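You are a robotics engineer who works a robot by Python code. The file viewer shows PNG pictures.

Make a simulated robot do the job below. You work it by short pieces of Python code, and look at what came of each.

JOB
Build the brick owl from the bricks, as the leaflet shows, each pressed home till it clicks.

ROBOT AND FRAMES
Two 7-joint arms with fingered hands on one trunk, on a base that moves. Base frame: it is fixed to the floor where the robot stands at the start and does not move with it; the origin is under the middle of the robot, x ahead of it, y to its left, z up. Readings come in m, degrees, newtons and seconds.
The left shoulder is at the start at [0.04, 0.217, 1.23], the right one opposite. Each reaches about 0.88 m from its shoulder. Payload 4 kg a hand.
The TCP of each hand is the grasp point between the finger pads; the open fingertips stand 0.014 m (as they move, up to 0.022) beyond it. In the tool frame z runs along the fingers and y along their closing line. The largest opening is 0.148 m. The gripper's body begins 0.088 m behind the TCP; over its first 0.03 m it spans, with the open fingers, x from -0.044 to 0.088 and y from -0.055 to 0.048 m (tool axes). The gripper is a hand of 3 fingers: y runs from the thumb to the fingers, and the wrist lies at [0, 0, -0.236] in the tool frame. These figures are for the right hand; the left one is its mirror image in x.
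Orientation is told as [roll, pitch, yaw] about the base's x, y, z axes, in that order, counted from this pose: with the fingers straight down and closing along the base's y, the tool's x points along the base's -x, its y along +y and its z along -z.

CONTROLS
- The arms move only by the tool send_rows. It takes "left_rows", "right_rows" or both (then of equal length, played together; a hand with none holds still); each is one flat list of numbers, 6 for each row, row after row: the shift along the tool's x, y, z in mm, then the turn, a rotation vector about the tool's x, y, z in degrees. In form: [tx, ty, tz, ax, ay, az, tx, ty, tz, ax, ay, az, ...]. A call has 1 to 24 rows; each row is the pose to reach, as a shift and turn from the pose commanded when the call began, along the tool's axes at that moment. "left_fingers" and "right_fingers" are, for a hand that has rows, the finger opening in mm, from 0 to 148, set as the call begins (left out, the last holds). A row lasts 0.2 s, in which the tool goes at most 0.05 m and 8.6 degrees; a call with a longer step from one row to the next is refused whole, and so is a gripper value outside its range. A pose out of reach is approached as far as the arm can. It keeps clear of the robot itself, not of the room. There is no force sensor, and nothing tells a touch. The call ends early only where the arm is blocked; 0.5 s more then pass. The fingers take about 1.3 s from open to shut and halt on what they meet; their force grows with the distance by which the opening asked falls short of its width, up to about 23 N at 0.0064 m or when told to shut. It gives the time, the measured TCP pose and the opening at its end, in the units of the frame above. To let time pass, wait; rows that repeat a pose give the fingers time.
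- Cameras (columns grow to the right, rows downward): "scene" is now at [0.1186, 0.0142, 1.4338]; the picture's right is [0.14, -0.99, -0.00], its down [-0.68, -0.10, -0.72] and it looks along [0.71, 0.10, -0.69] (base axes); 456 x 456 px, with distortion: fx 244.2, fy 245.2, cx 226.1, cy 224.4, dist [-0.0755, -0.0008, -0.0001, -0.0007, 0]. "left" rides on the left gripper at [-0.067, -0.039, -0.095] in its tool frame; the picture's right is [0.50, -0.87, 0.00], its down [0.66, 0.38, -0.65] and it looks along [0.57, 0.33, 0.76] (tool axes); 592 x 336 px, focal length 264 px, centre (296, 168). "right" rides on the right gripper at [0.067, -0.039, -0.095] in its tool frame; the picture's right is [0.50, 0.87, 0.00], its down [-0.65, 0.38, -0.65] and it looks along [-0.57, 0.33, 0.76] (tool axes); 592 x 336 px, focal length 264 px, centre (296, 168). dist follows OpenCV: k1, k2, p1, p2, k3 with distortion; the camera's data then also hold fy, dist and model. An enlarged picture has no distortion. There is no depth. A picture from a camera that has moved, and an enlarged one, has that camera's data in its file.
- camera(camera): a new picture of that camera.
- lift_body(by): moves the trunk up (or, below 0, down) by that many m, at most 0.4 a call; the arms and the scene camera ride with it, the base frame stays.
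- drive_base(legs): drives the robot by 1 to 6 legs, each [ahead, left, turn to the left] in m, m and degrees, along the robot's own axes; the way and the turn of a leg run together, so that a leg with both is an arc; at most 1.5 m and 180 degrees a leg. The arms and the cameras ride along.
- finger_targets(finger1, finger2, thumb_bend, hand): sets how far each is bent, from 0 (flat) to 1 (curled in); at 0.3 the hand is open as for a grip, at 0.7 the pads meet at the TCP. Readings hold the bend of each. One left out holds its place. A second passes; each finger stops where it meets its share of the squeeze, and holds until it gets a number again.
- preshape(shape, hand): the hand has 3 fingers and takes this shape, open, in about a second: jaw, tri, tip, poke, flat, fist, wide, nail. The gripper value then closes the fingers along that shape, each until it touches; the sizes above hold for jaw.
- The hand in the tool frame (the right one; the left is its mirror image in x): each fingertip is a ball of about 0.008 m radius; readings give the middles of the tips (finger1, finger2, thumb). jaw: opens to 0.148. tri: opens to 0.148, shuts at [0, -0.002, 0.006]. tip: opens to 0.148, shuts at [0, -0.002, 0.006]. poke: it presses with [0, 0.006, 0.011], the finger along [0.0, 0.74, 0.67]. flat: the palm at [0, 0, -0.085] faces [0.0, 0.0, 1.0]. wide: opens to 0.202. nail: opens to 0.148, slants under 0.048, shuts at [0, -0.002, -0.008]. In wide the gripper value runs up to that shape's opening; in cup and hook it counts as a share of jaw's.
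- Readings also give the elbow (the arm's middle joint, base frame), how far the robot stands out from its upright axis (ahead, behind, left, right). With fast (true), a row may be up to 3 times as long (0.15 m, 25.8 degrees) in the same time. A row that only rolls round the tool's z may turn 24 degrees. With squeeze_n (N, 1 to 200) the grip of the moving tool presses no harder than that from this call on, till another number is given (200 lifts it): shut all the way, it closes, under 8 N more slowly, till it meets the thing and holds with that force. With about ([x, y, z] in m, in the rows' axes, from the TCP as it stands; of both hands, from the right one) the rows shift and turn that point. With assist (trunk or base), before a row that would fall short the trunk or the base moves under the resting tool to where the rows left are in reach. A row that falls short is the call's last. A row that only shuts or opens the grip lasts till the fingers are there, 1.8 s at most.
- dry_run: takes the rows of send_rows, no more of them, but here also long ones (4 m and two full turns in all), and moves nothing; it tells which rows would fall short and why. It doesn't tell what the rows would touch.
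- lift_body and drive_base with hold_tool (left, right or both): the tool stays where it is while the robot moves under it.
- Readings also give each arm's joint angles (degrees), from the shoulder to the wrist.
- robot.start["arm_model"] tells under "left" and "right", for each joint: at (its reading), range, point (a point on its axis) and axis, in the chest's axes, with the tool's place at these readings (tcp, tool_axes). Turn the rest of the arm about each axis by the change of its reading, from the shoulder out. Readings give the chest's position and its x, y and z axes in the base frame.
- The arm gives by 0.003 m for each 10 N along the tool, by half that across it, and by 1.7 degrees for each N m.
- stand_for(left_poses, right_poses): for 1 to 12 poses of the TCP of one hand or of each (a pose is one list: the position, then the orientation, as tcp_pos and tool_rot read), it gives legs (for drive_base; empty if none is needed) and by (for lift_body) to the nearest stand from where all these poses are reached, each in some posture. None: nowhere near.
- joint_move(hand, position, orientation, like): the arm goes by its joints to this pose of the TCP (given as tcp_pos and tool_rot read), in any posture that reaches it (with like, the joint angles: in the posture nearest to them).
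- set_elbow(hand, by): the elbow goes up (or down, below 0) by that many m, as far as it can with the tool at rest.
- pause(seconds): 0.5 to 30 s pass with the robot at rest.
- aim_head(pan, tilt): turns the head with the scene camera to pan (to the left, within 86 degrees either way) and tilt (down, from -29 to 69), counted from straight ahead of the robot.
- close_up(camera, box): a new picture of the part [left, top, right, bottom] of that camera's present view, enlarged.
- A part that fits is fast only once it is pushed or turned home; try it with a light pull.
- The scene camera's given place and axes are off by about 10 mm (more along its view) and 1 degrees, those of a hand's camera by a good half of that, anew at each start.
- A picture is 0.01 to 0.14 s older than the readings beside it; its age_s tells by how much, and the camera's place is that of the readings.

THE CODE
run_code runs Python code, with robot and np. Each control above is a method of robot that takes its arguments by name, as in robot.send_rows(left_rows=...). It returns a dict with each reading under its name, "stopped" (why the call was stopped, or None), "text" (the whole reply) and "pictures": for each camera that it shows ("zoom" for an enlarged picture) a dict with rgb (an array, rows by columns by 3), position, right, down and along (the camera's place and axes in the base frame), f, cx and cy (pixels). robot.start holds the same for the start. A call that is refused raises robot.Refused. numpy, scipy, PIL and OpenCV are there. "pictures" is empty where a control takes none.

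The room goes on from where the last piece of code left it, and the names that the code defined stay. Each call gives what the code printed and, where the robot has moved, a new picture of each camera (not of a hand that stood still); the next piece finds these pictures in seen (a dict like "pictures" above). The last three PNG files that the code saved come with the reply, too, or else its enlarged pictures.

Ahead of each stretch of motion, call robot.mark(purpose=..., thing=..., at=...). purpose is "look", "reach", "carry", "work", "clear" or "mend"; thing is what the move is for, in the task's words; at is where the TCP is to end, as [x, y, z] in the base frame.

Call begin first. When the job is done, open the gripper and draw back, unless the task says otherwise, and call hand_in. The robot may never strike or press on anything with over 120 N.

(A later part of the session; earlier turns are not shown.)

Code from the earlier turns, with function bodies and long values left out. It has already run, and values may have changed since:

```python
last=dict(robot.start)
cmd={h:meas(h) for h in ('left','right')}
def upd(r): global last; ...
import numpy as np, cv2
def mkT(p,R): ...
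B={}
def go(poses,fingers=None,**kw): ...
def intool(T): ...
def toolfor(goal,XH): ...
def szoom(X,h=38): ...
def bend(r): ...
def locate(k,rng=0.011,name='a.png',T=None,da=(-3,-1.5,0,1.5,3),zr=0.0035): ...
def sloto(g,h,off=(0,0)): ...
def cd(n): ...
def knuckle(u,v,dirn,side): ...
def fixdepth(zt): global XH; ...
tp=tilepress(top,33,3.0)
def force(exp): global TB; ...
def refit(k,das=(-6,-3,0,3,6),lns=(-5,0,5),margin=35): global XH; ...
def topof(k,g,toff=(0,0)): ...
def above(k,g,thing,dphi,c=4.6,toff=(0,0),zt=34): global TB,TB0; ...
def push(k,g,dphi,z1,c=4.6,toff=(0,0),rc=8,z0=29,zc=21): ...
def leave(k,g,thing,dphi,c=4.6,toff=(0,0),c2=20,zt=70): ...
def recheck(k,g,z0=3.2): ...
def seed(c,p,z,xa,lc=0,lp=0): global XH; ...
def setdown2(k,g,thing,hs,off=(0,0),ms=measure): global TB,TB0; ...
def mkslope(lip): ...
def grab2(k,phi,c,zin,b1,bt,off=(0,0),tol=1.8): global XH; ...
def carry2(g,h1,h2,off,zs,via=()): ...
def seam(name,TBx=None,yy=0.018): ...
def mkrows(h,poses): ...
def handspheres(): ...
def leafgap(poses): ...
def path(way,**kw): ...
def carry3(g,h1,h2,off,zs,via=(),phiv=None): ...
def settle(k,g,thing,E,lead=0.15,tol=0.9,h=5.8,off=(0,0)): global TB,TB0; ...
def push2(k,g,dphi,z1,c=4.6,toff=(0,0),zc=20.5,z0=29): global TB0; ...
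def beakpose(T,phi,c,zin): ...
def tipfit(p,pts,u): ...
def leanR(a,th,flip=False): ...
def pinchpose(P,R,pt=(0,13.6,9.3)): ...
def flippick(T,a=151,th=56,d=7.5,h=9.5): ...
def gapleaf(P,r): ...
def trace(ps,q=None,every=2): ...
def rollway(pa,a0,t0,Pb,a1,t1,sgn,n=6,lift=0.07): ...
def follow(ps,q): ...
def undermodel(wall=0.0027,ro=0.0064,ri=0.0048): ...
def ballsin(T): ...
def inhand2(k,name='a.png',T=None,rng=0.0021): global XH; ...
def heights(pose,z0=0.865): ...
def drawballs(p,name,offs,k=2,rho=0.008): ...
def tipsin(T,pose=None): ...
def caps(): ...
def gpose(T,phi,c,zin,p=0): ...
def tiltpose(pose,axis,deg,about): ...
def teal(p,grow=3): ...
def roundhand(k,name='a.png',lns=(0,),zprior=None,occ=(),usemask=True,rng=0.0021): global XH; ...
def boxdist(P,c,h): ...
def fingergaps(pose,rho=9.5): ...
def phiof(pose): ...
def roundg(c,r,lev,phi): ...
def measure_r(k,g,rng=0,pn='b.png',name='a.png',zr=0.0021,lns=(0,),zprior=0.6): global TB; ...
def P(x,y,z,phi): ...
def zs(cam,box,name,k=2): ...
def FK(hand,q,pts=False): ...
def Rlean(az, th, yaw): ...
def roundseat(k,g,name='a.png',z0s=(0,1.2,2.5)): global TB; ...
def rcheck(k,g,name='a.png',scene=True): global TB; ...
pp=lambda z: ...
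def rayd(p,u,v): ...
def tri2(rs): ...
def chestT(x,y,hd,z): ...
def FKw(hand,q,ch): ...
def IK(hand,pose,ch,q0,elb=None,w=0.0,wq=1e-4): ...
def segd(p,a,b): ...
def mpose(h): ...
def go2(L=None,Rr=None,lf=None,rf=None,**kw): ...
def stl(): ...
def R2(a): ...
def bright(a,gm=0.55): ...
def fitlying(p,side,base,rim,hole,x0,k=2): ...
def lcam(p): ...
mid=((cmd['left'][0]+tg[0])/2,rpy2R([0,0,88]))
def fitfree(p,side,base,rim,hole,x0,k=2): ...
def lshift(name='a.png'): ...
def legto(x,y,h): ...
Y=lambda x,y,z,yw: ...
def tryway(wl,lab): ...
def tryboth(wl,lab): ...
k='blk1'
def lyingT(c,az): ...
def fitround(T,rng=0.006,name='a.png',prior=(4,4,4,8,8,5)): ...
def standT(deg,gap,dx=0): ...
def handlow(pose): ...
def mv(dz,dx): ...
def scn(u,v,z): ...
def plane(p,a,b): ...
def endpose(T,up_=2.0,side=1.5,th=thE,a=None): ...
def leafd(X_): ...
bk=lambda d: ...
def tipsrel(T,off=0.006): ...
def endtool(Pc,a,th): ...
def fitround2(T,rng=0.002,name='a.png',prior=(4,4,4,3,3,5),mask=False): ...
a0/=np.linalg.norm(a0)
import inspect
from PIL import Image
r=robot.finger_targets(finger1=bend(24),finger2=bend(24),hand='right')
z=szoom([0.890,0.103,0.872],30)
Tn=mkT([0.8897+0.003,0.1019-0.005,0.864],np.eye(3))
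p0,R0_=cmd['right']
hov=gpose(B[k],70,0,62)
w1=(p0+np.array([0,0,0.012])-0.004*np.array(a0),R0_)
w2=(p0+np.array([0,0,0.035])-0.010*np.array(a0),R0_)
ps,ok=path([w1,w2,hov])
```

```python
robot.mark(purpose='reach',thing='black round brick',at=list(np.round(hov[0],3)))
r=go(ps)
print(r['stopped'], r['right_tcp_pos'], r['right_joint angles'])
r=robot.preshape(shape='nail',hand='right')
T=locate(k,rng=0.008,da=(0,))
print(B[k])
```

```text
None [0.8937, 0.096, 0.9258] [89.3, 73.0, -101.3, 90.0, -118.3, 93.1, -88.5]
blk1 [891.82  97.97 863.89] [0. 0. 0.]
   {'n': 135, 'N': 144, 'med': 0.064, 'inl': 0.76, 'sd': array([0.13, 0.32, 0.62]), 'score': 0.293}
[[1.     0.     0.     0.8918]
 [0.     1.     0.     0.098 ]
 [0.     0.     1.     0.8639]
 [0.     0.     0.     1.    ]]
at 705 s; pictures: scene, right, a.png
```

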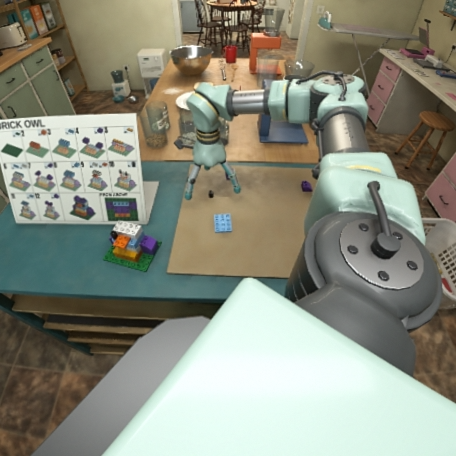

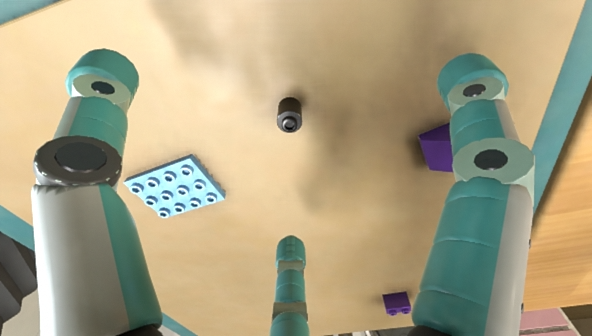

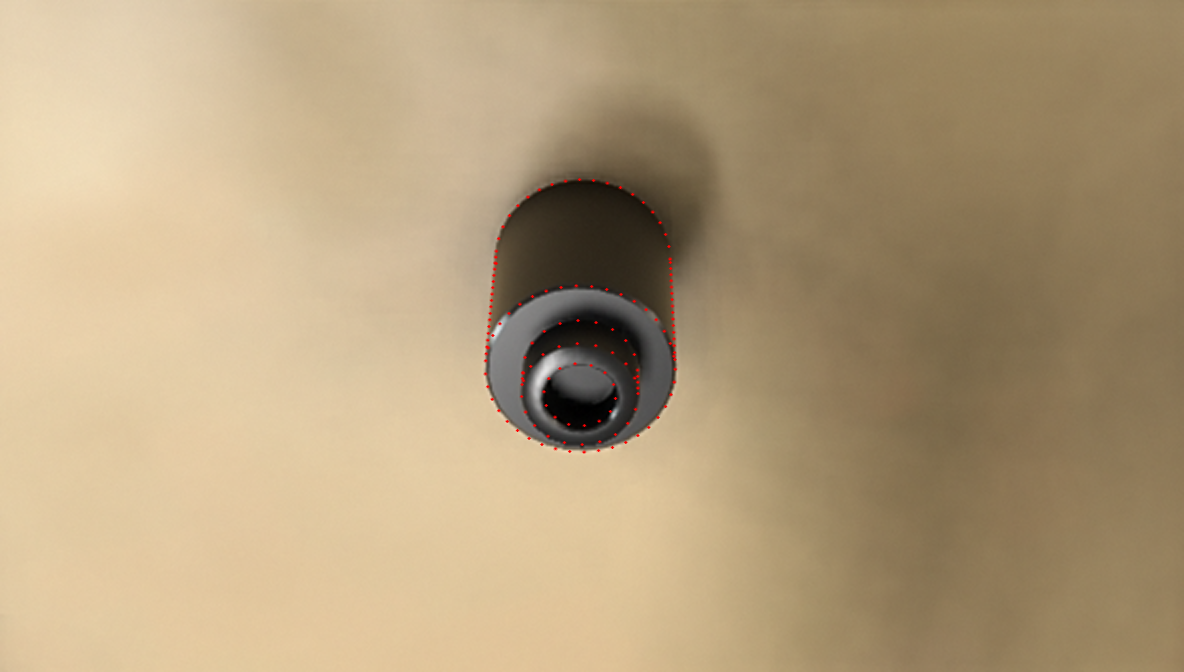

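```python
phi=70
w=[gpose(B[k],phi,0.4,z,-0.6) for z in (52,42,34,29)]
r=go(w,fingers=14)
print(r['right_tcp_pos'],r['right_gripper_width'],r['right_fingertips'])
res=roundhand(k) if False else None
T=locate(k,rng=0.004,da=(0,))
print(intool(B[k]))
z=szoom([0.892,0.098,0.885],20); Image.fromarray(z['rgb']).save('b.png')
```

```text
[0.8939, 0.0983, 0.8941] 0.0637 [[0.0287, 0.0158, -0.0059], [-0.0268, 0.0149, -0.0074], [0.0002, -0.0448, 0.0056]]
blk1 [892.02  97.48 864.61] [0. 0. 0.]
   {'n': 133, 'N': 144, 'med': 0.07, 'inl': 0.69, 'sd': array([0.13, 0.32, 0.49]), 'score': 0.257}
  in hand: c 0.01 p -0.24 z 28.28 | lean c 0.00 p 0.00 | x-axis 70.00
[[ 0.766   0.6428  0.     -0.0001]
 [ 0.6428 -0.766   0.     -0.0002]
 [ 0.      0.     -1.      0.0283]
 [ 0.      0.      0.      1.    ]]
at 707 s; pictures: scene, right, a.png, b.png
```

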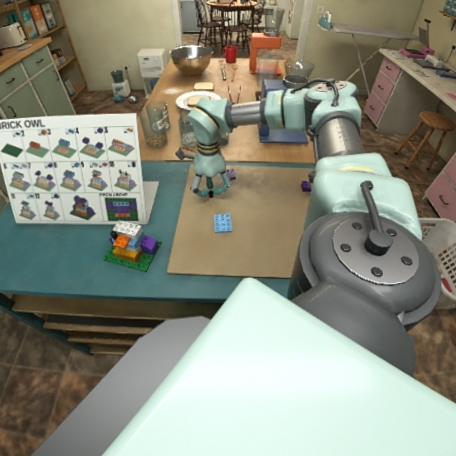

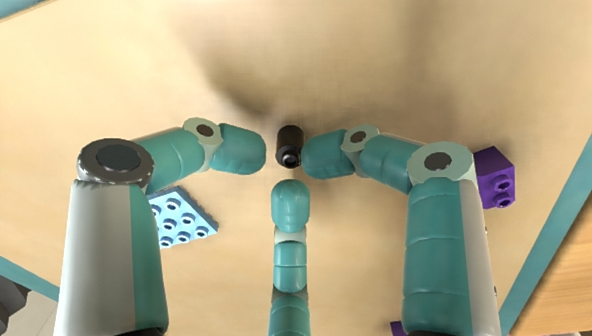

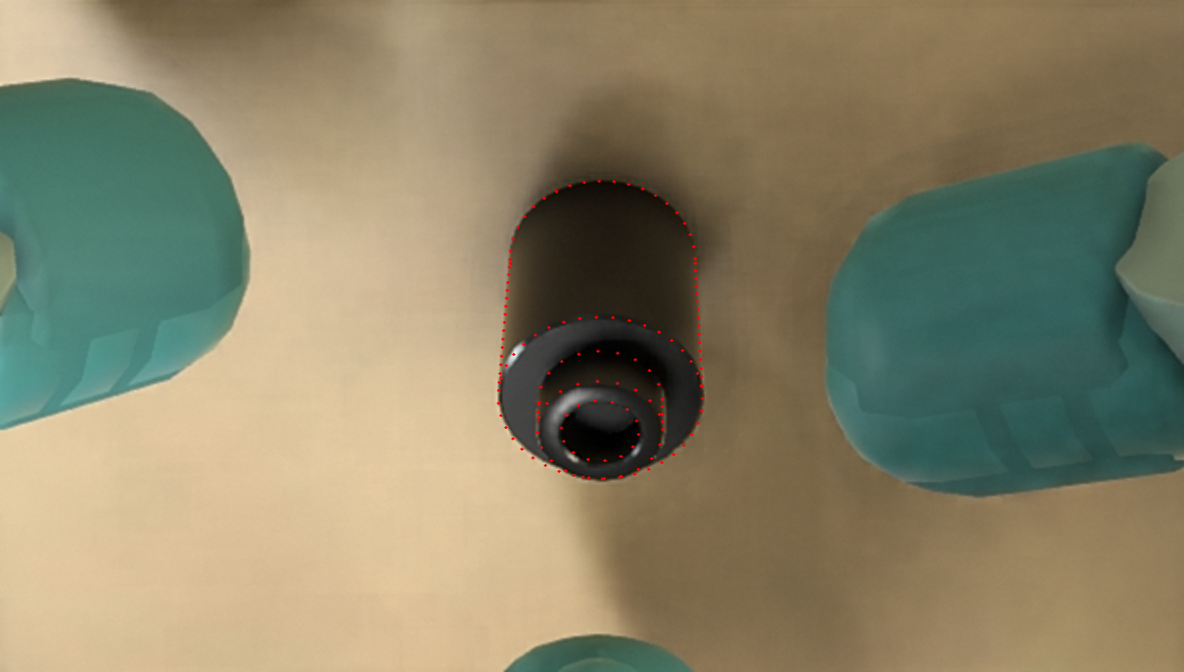

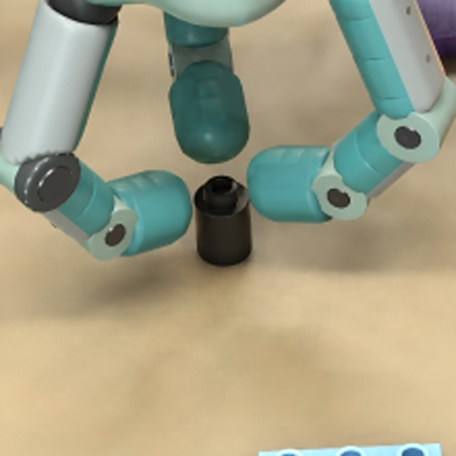

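```python
T=locate(k,rng=0.003,da=(0,))
r=robot.camera(camera='right')
print(r['right_tcp_pos'],r['right_gripper_width'],r['right_fingertips'],r['right_bend'])
z=szoom([0.892,0.098,0.885],14); Image.fromarray(z['rgb']).resize((912,912),Image.BICUBIC).save('b.png')
```

```text
blk1 [892.14  97.78 865.01] [0. 0. 0.]
   {'n': 121, 'N': 144, 'med': 0.076, 'inl': 0.67, 'sd': array([0.15, 0.34, 0.51]), 'score': 0.233}
Traceback (most recent call last):
  File "code368", line 3, in <module>
    print(r['right_tcp_pos'],r['right_gripper_width'],r['right_fingertips'],r['right_bend'])
          ~^^^^^^^^^^^^^^^^^
KeyError: 'right_tcp_pos'
at 707 s; pictures: a.png
```

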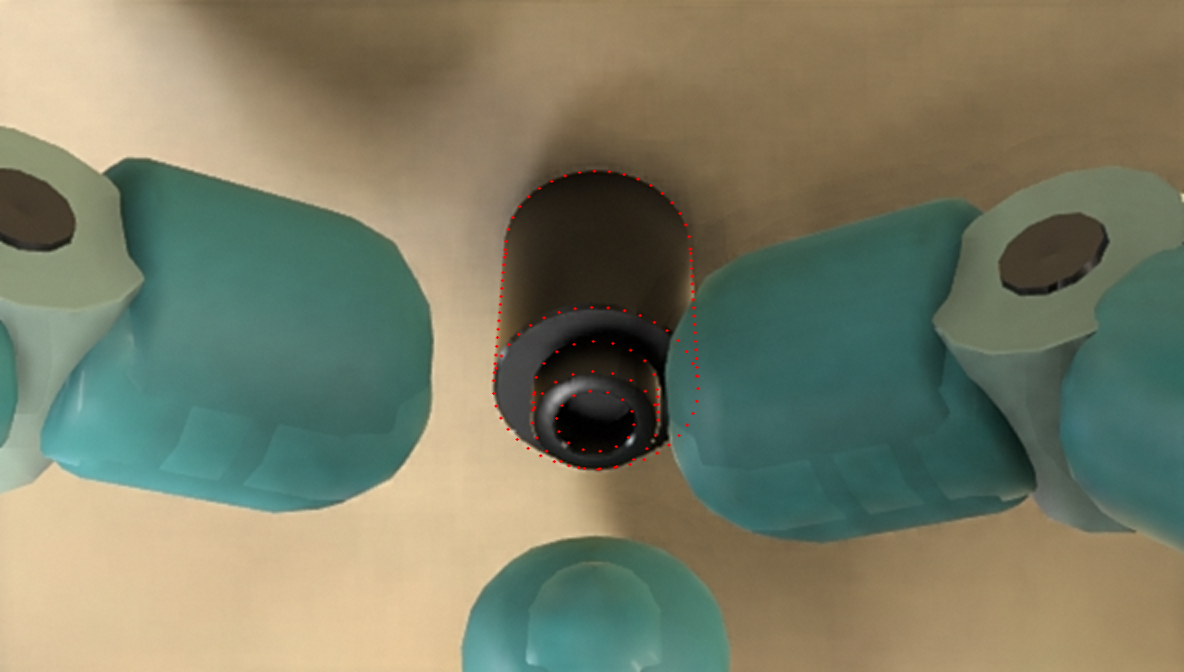

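```python
r=robot.pause(seconds=0.5)
print(r['right_tcp_pos'],r['right_gripper_width'],r['right_fingertips'],r['right_bend'])
T=locate(k,rng=0.003,da=(0,)); intool(B[k])
z=szoom([0.892,0.098,0.885],14); Image.fromarray(z['rgb']).resize((912,912),Image.BICUBIC).save('b.png')
```

```text
[0.8939, 0.0982, 0.8941] 0.0146 [[0.0095, 0.0066, -0.0092], [-0.0101, 0.006, -0.0101], [0.0003, -0.0146, -0.0088]] [0.73, 0.73, 0.59]
blk1 [892.09  97.79 865.01] [0. 0. 0.]
   {'n': 112, 'N': 144, 'med': 0.061, 'inl': 0.69, 'sd': array([0.17, 0.37, 0.56]), 'score': 0.194}
  in hand: c 0.32 p -0.29 z 27.87 | lean c 0.00 p 0.00 | x-axis 70.00
at 708 s; pictures: scene, right, a.png, b.png
```

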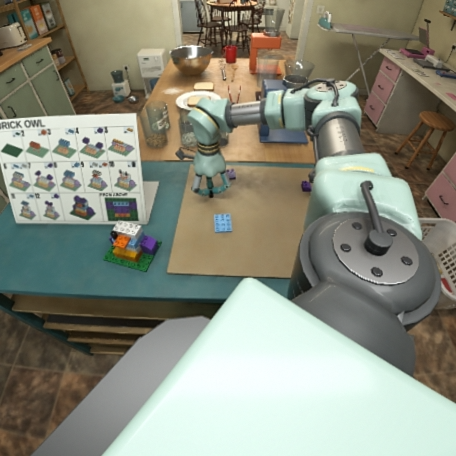

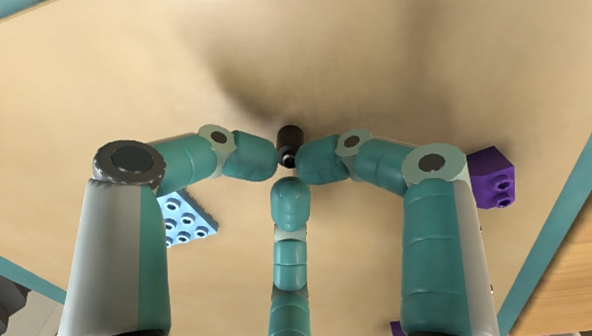

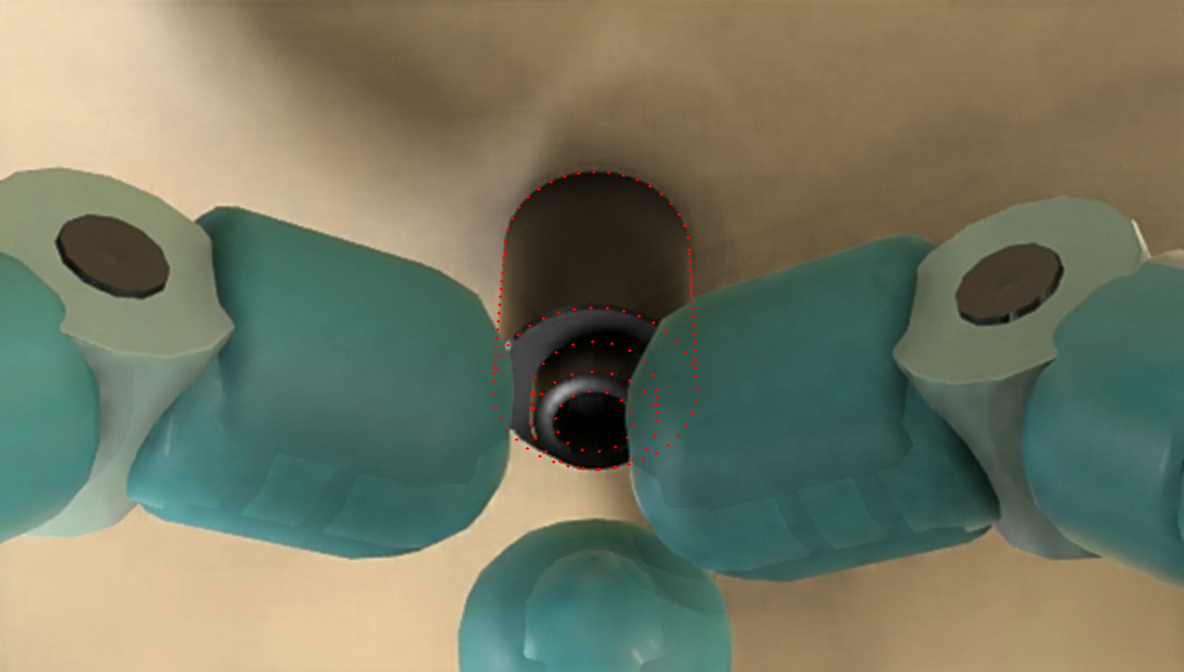

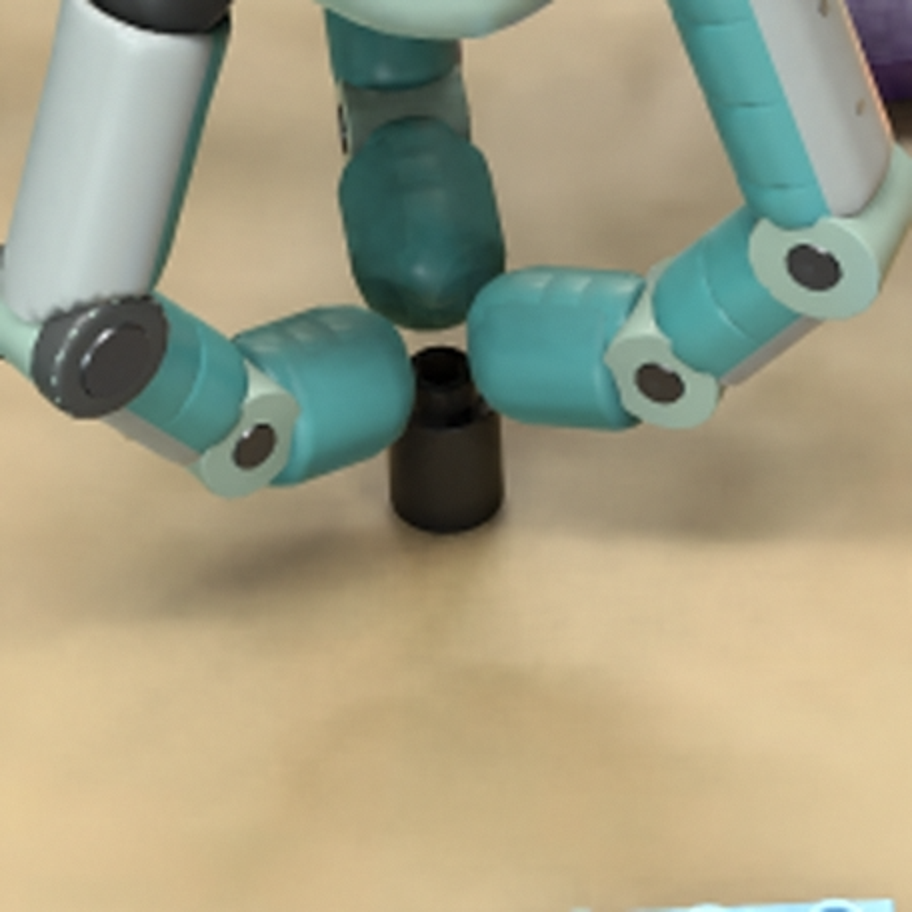

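```python
pc,Rc=cmd['right']
r=go([(pc,Rc),(pc,Rc),(pc,Rc)]+[(pc-np.array([0,0,d]),Rc) for d in (0.0025,0.005,0.007,0.007)],fingers=23)
print(r['right_tcp_pos'],r['right_gripper_width'],r['right_fingertips'],r['right_bend'])
T=locate(k,rng=0.003,da=(0,)); intool(B[k])
z=szoom([0.892,0.098,0.885],14); Image.fromarray(z['rgb']).resize((912,912),Image.BICUBIC).save('b.png')
```

```text
[0.8924, 0.0985, 0.8863] 0.0221 [[0.0178, 0.01, -0.0079], [-0.0176, 0.0103, -0.0083], [-0.0009, -0.0191, -0.008]] [0.69, 0.69, 0.57]
blk1 [891.81  97.42 865.1 ] [0. 0. 0.]
   {'n': 127, 'N': 134, 'med': 0.081, 'inl': 0.74, 'sd': array([0.13, 0.33, 0.46]), 'score': 0.24}
  in hand: c -0.12 p -0.42 z 20.79 | lean c 0.00 p 0.00 | x-axis 70.00
at 710 s; pictures: scene, right, a.png, b.png
```

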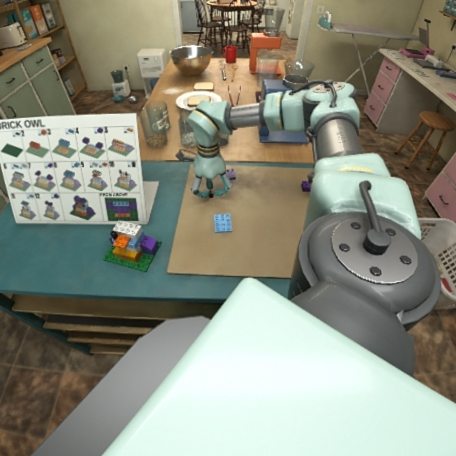

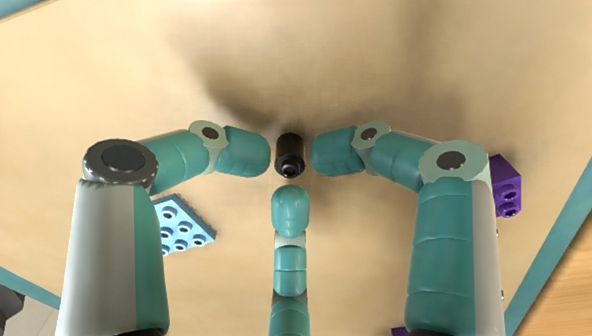

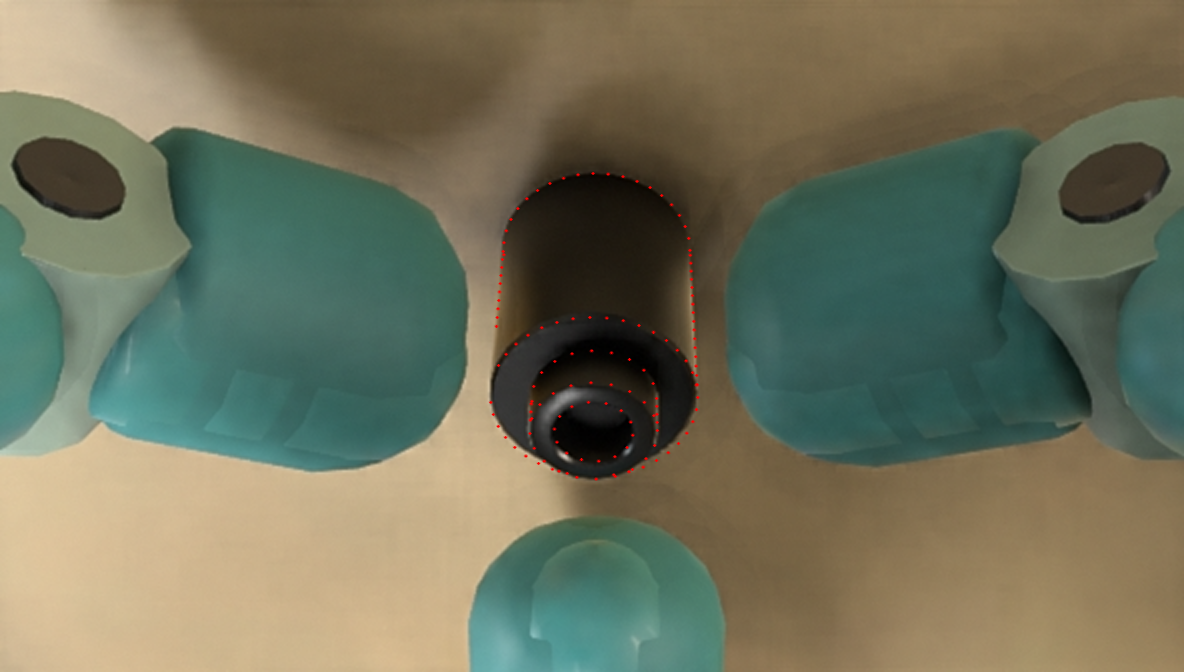

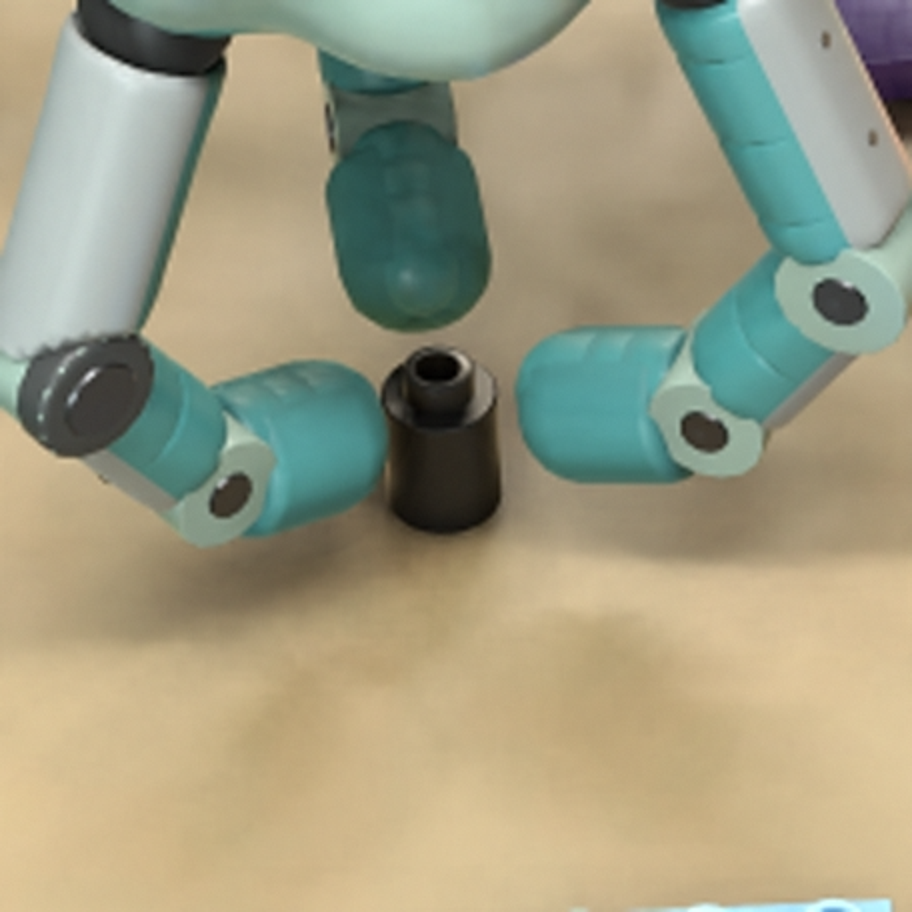

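```python
pc,Rc=cmd['right']
r=go([(pc,Rc)],fingers=8,squeeze_n=5)
print(r['right_tcp_pos'],r['right_gripper_width'],r['right_fingertips'],r['right_bend'])
r=robot.pause(seconds=0.5)
print(r['right_tcp_pos'],r['right_gripper_width'],r['right_fingertips'],r['right_bend'])
print([ (n,type(globals()[n])) for n in ['HB','HE','HP','XH'] ])
XH=intool(B[k])
res=roundhand(k,zprior=1.5)
z=szoom([0.892,0.098,0.885],14); Image.fromarray(z['rgb']).resize((912,912),Image.BICUBIC).save('b.png')
```

```text
[0.8925, 0.0983, 0.8864] 0.0112 [[0.0106, 0.006, -0.0082], [-0.0103, 0.0058, -0.0085], [0.0001, -0.0137, -0.0088]] [0.73, 0.73, 0.6]
[0.8925, 0.0983, 0.8864] 0.0112 [[0.0106, 0.006, -0.0082], [-0.0103, 0.0058, -0.0085], [0.0001, -0.0137, -0.0088]] [0.73, 0.73, 0.6]
[('HB', <class 'float'>), ('HE', <class 'numpy.ndarray'>), ('HP', <class 'float'>), ('XH', <class 'numpy.ndarray'>)]
  in hand: c -0.12 p -0.42 z 20.79 | lean c 0.00 p 0.00 | x-axis 70.00
blk1 0.239 {'n': 55, 'N': 57, 'med': 0.031, 'inl': 0.82, 'sd': array([0.24, 0.49, 0.85, 0.63, 0.54])}
  in hand: c -0.25 p -1.49 z 20.78 | lean c 0.33 p 0.56 | x-axis 70.00
at 712 s; pictures: scene, right, a.png, b.png
```

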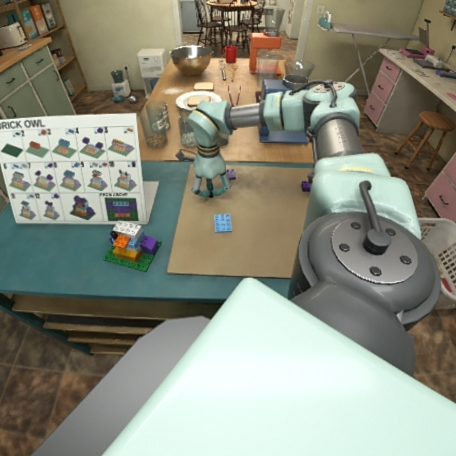

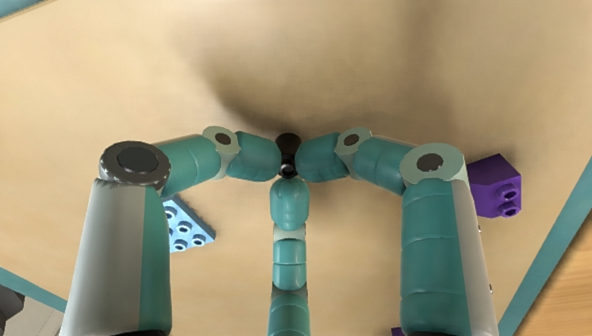

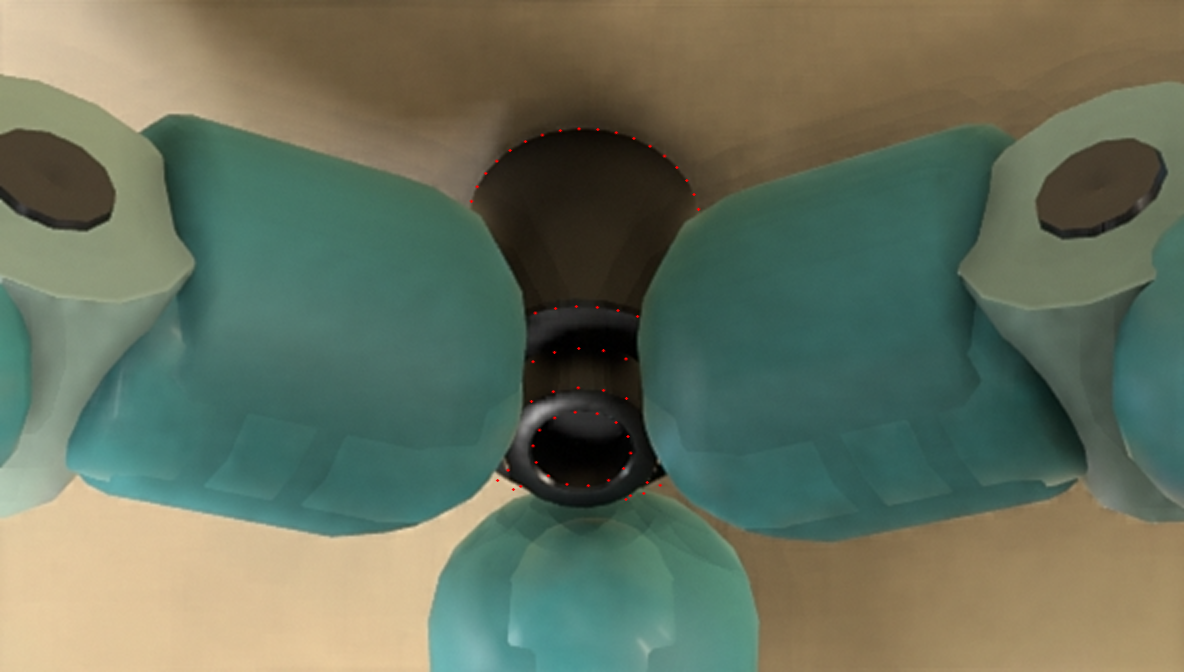

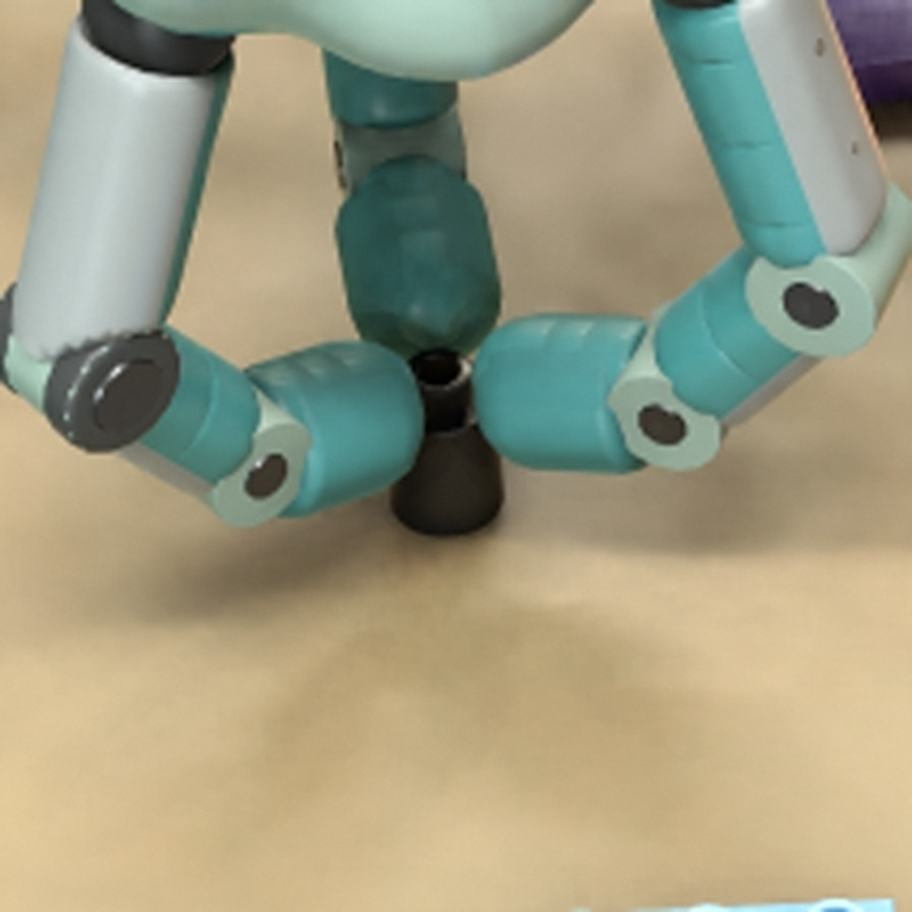

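```python
g=roundg(5,2,3,118.3)
robot.mark(purpose='carry',thing='black round brick (right eye)',at=list(np.round(sloto(g,4)[0],3)))
pc,Rc=cmd['right']
r=go([(pc+np.array([0,0,d]),Rc) for d in (0.003,0.008,0.013)])
print(r['right_tcp_pos'],r['right_gripper_width'],r['right_fingertips'],r['right_bend'])
res=roundhand(k,zprior=1.5)
z=szoom([0.892,0.098,0.895],16); Image.fromarray(z['rgb']).resize((912,912),Image.BICUBIC).save('b.png')
```

```text
[0.8922, 0.098, 0.8984] 0.0113 [[0.0106, 0.006, -0.0082], [-0.0103, 0.0058, -0.0085], [0.0001, -0.0137, -0.0088]] [0.73, 0.73, 0.6]
blk1 0.254 {'n': 55, 'N': 56, 'med': 0.028, 'inl': 0.91, 'sd': array([0.24, 0.46, 0.81, 0.63, 0.52])}
  in hand: c -0.25 p -1.67 z 20.60 | lean c 0.77 p 1.49 | x-axis 70.01
at 713 s; pictures: scene, right, a.png, b.png
```

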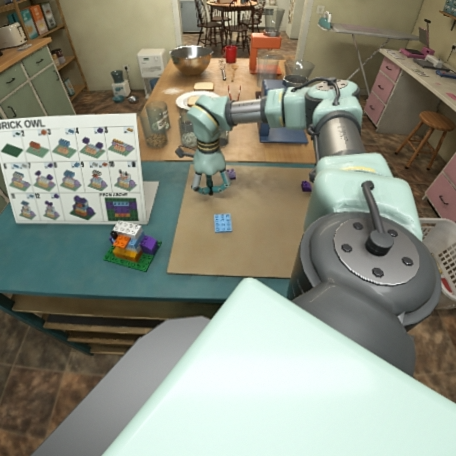

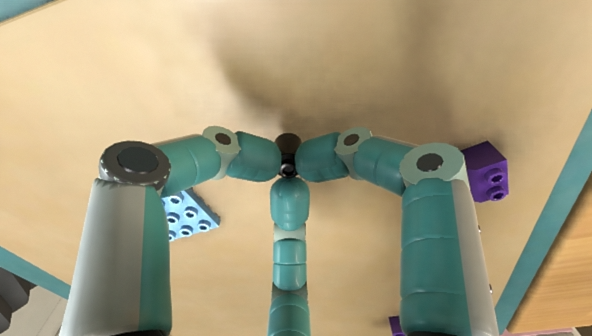

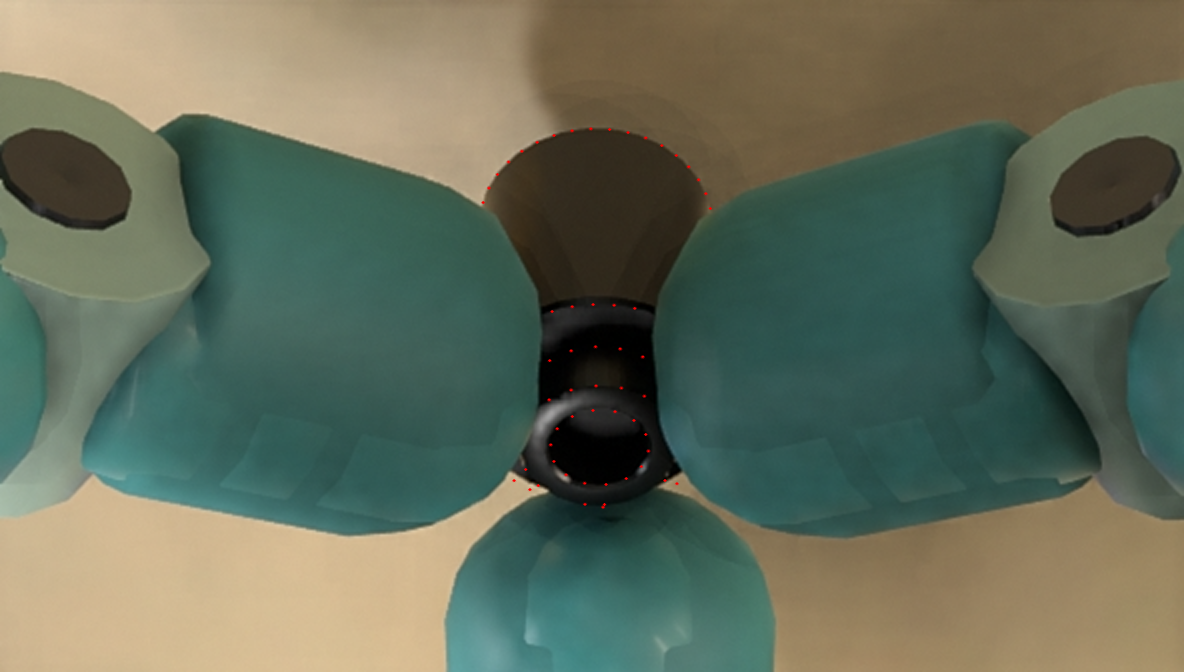

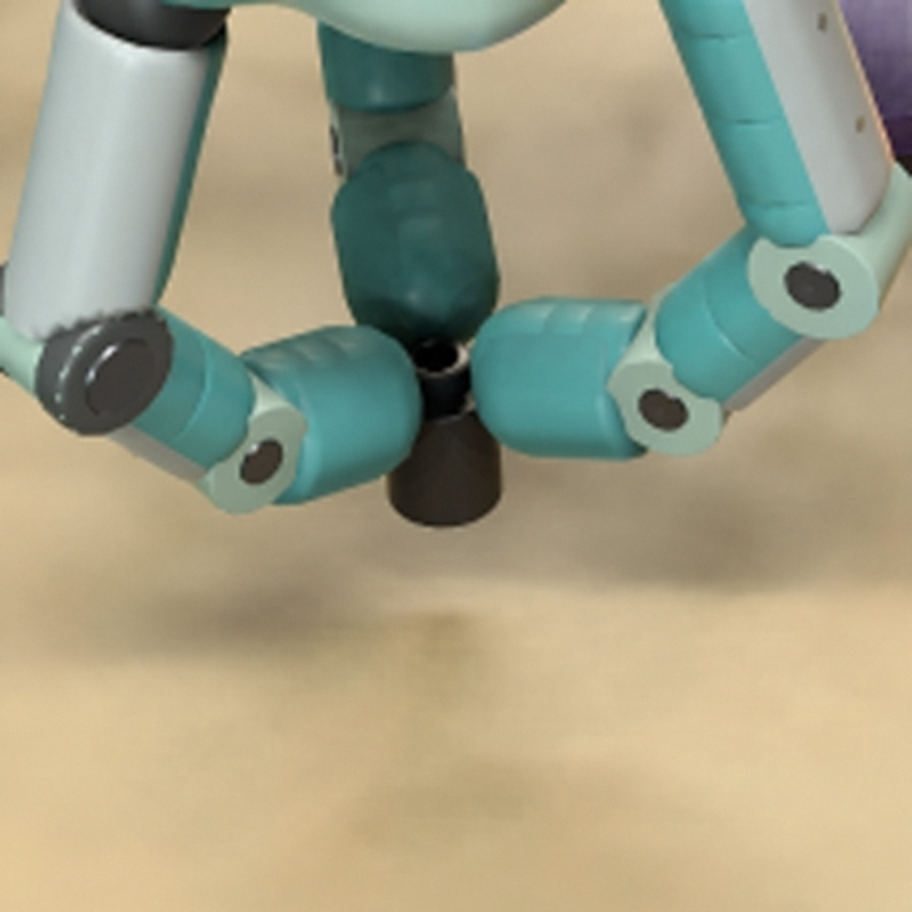

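```python
box=[258,118,322,196]
def zz():
    return robot.close_up(camera='right',box=box)['pictures']['zoom']['rgb'].astype(float)
A0=zz()
r=robot.pause(seconds=4)
A1=zz()
print(r['right_gripper_width'],r['right_fingertips'])
res=roundhand(k,zprior=1.5)
print(A0.shape)
Image.fromarray(np.hstack([A0,A1,np.clip(128+4*(A1-A0),0,255)]).astype(np.uint8)).save('b.png')
```

```text
0.0113 [[0.0106, 0.006, -0.0082], [-0.0103, 0.0058, -0.0085], [0.0001, -0.0137, -0.0088]]
blk1 0.257 {'n': 51, 'N': 54, 'med': 0.028, 'inl': 0.83, 'sd': array([0.25, 0.49, 0.87, 0.66, 0.54])}
  in hand: c -0.23 p -1.65 z 20.64 | lean c 0.27 p 1.46 | x-axis 70.00
(336, 592, 3)
at 717 s; pictures: scene, a.png, b.png
```

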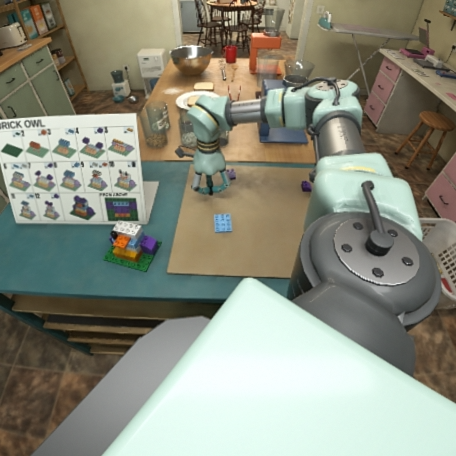

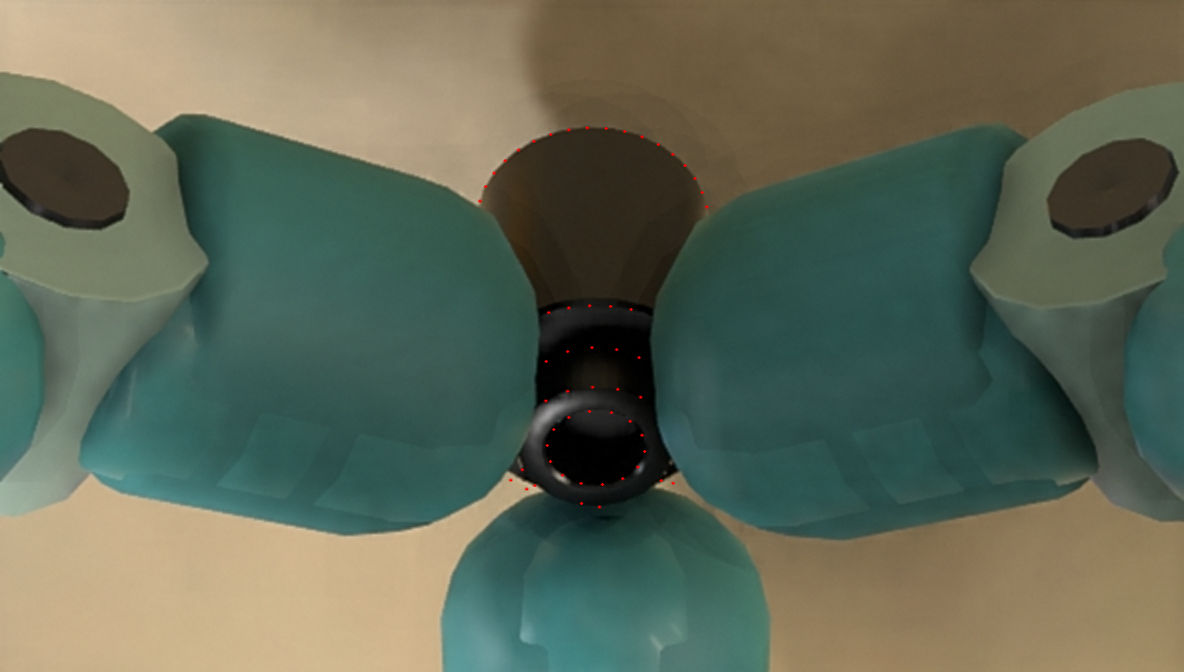

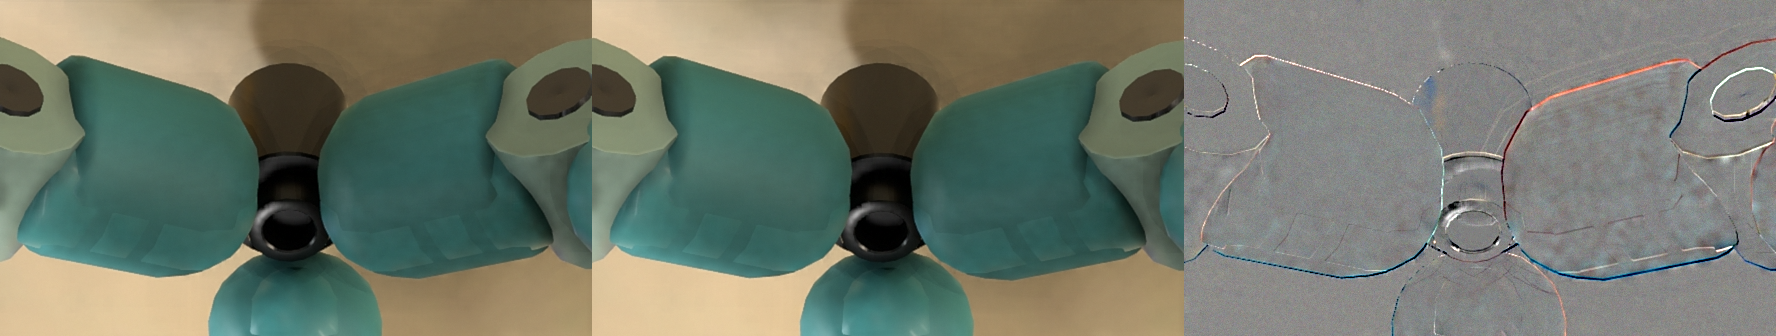

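```python
pc,Rc=cmd['right']
print(np.round(sloto(g,40,(1.5,-3.5))[0],4), phiof(sloto(g,40,(1.5,-3.5))))
mid=gpose(mkT([0.745,0.150,0.864],np.eye(3)),95,0,66)
m1=gpose(mkT([0.87,0.106,0.864],np.eye(3)),73,0,52)
ps,ok=path([m1,mid])
print(ok,[np.round(p[0],3) for p in ps])
```

```text
Traceback (most recent call last):
  File "code374", line 2, in <module>
    print(np.round(sloto(g,40,(1.5,-3.5))[0],4), phiof(sloto(g,40,(1.5,-3.5))))
                                                 ~~~~~^^^^^^^^^^^^^^^^^^^^^^^^
  File "code259", line 19, in phiof
    v=pose[1]@EC; return np.degrees(np.arctan2(v[1],v[0]))
      ~~~~~~~^~~
ValueError: matmul: Input operand 1 has a mismatch in its core dimension 0, with gufunc signature (n?,k),(k,m?)->(n?,m?) (size 3 is different from 4)
at 717 s; pictures: none, as the robot has not moved
```

```python
S=sloto(g,40,(1.5,-3.5)); print(S); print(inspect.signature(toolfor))
tp=toolfor(S); print(tp, phiof(tp))
mid=gpose(mkT([0.745,0.150,0.864],np.eye(3)),95,0,66)
m1=gpose(mkT([0.87,0.106,0.864],np.eye(3)),73,0,52)
ps,ok=path([m1,mid])
print(ok,[np.round(p[0],3) for p in ps])
```

```text
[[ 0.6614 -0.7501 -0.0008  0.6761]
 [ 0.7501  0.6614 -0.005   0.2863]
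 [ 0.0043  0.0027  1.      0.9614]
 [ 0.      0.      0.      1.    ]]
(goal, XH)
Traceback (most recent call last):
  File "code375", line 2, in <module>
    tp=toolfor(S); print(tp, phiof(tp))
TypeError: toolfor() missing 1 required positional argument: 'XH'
at 717 s; pictures: none, as the robot has not moved
```

```python
tp=toolfor(S,XH); print(tp, phiof(tp))
mid=gpose(mkT([0.745,0.150,0.864],np.eye(3)),95,0,66)
m1=gpose(mkT([0.87,0.106,0.864],np.eye(3)),73,0,52)
ps,ok=path([m1,mid])
print(ok,[np.round(p[0],3) for p in ps])
```

```text
(array([0.677 , 0.2868, 0.9821]), array([[ 0.0243,  0.9995,  0.021 ],
       [ 0.9995, -0.0248,  0.0212],
       [ 0.0217,  0.0204, -0.9996]])) 118.59915438338851
rows 7 leaflet gap 44
True [array([0.882, 0.101, 0.907]), array([0.864, 0.108, 0.916]), array([0.834, 0.118, 0.92 ]), array([0.803, 0.13 , 0.924]), array([0.775, 0.14 , 0.927]), array([0.756, 0.146, 0.929]), array([0.745, 0.15 , 0.93 ])]
at 717 s; pictures: scene
```

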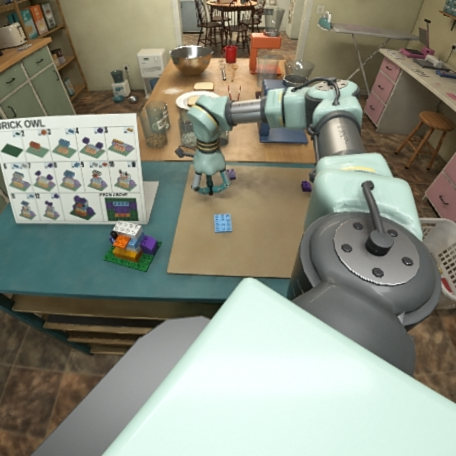

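```python
r=go(ps)
print(r['right_tcp_pos'],r['right_gripper_width'],r['right_fingertips'],r['right_bend'])
res=roundhand(k,zprior=1.5)
```

```text
[0.7459, 0.1498, 0.9303] 0.0108 [[0.0102, 0.0059, -0.008], [-0.0115, 0.0062, -0.0097], [0.0003, -0.0143, -0.0081]] [0.73, 0.72, 0.6]
blk1 0.252 {'n': 55, 'N': 59, 'med': 0.038, 'inl': 0.83, 'sd': array([0.14, 0.49, 0.78, 0.65, 0.52])}
  in hand: c 0.10 p -1.61 z 19.75 | lean c 2.29 p 0.19 | x-axis 70.04
at 719 s; pictures: scene, right, a.png
```

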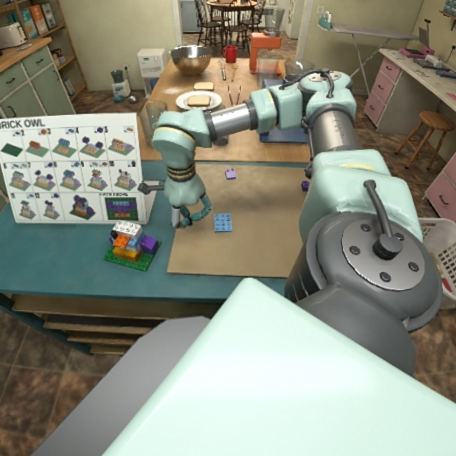

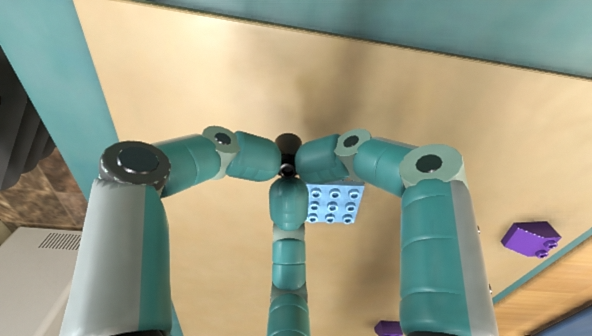

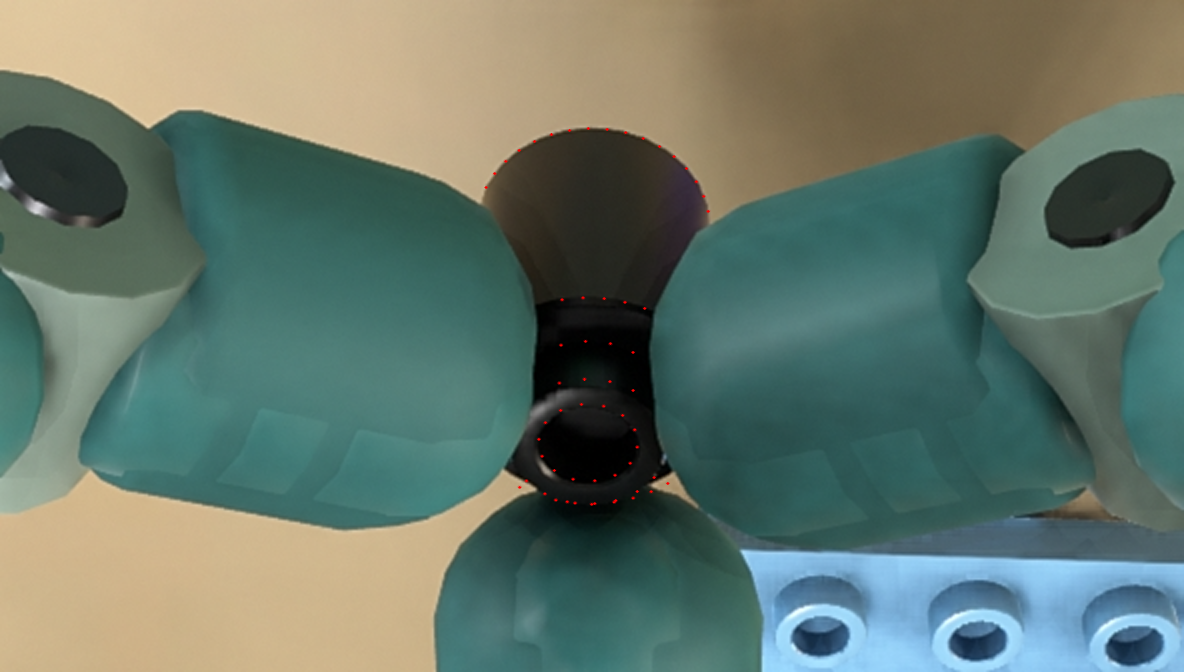

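```python
r=carry3(g,40,22,(1.5,-3.5),0.982)
print(last['right_tcp_pos'],last['right_gripper_width'],last['right_fingertips'])
res=measure_r(k,g,rng=0.008)
```

```text
rows 7 leaflet gap 102
tcp [679.  285.8 963.4] err [ 1.1 -0.3  0.2] roterr [ 0.03 -0.14 -0.11] rot [-0.8, 2.4, -91.5] w 0.0107 bend [0.73, 0.73, 0.6]
 tips r [11.8 12.3 14.3] z [-8.  -9.4 -8.1] q [94.5, 47.3, -101.2, 111.7, -119.0, 94.3, -90.2] t 721.1
[0.679, 0.2858, 0.9634] 0.0107 [[0.0102, 0.0059, -0.008], [-0.011, 0.0055, -0.0094], [0.0003, -0.0143, -0.0081]]
plate [693.37 306.8  856.86] [   0.03   -0.11 -106.45]
   {'n': 9429, 'N': 9952, 'med': 0.116, 'inl': 0.58, 'sd': array([0.01, 0.01, 0.04, 0.01, 0.02, 0.01]), 'score': 0.286}
blk1 0.181 {'n': 85, 'N': 98, 'med': 0.05, 'inl': 0.76, 'sd': array([0.19, 0.29, 0.51, 0.52, 0.44])}
  in hand: c 0.17 p -1.50 z 20.15 | lean c 1.48 p 0.42 | x-axis 70.04
  round vs slot: mm [ 0.59 -2.64 22.73] axis lean deg (x,y) [0.83 0.79]
at 721 s; pictures: scene, right, a.png, b.png
```

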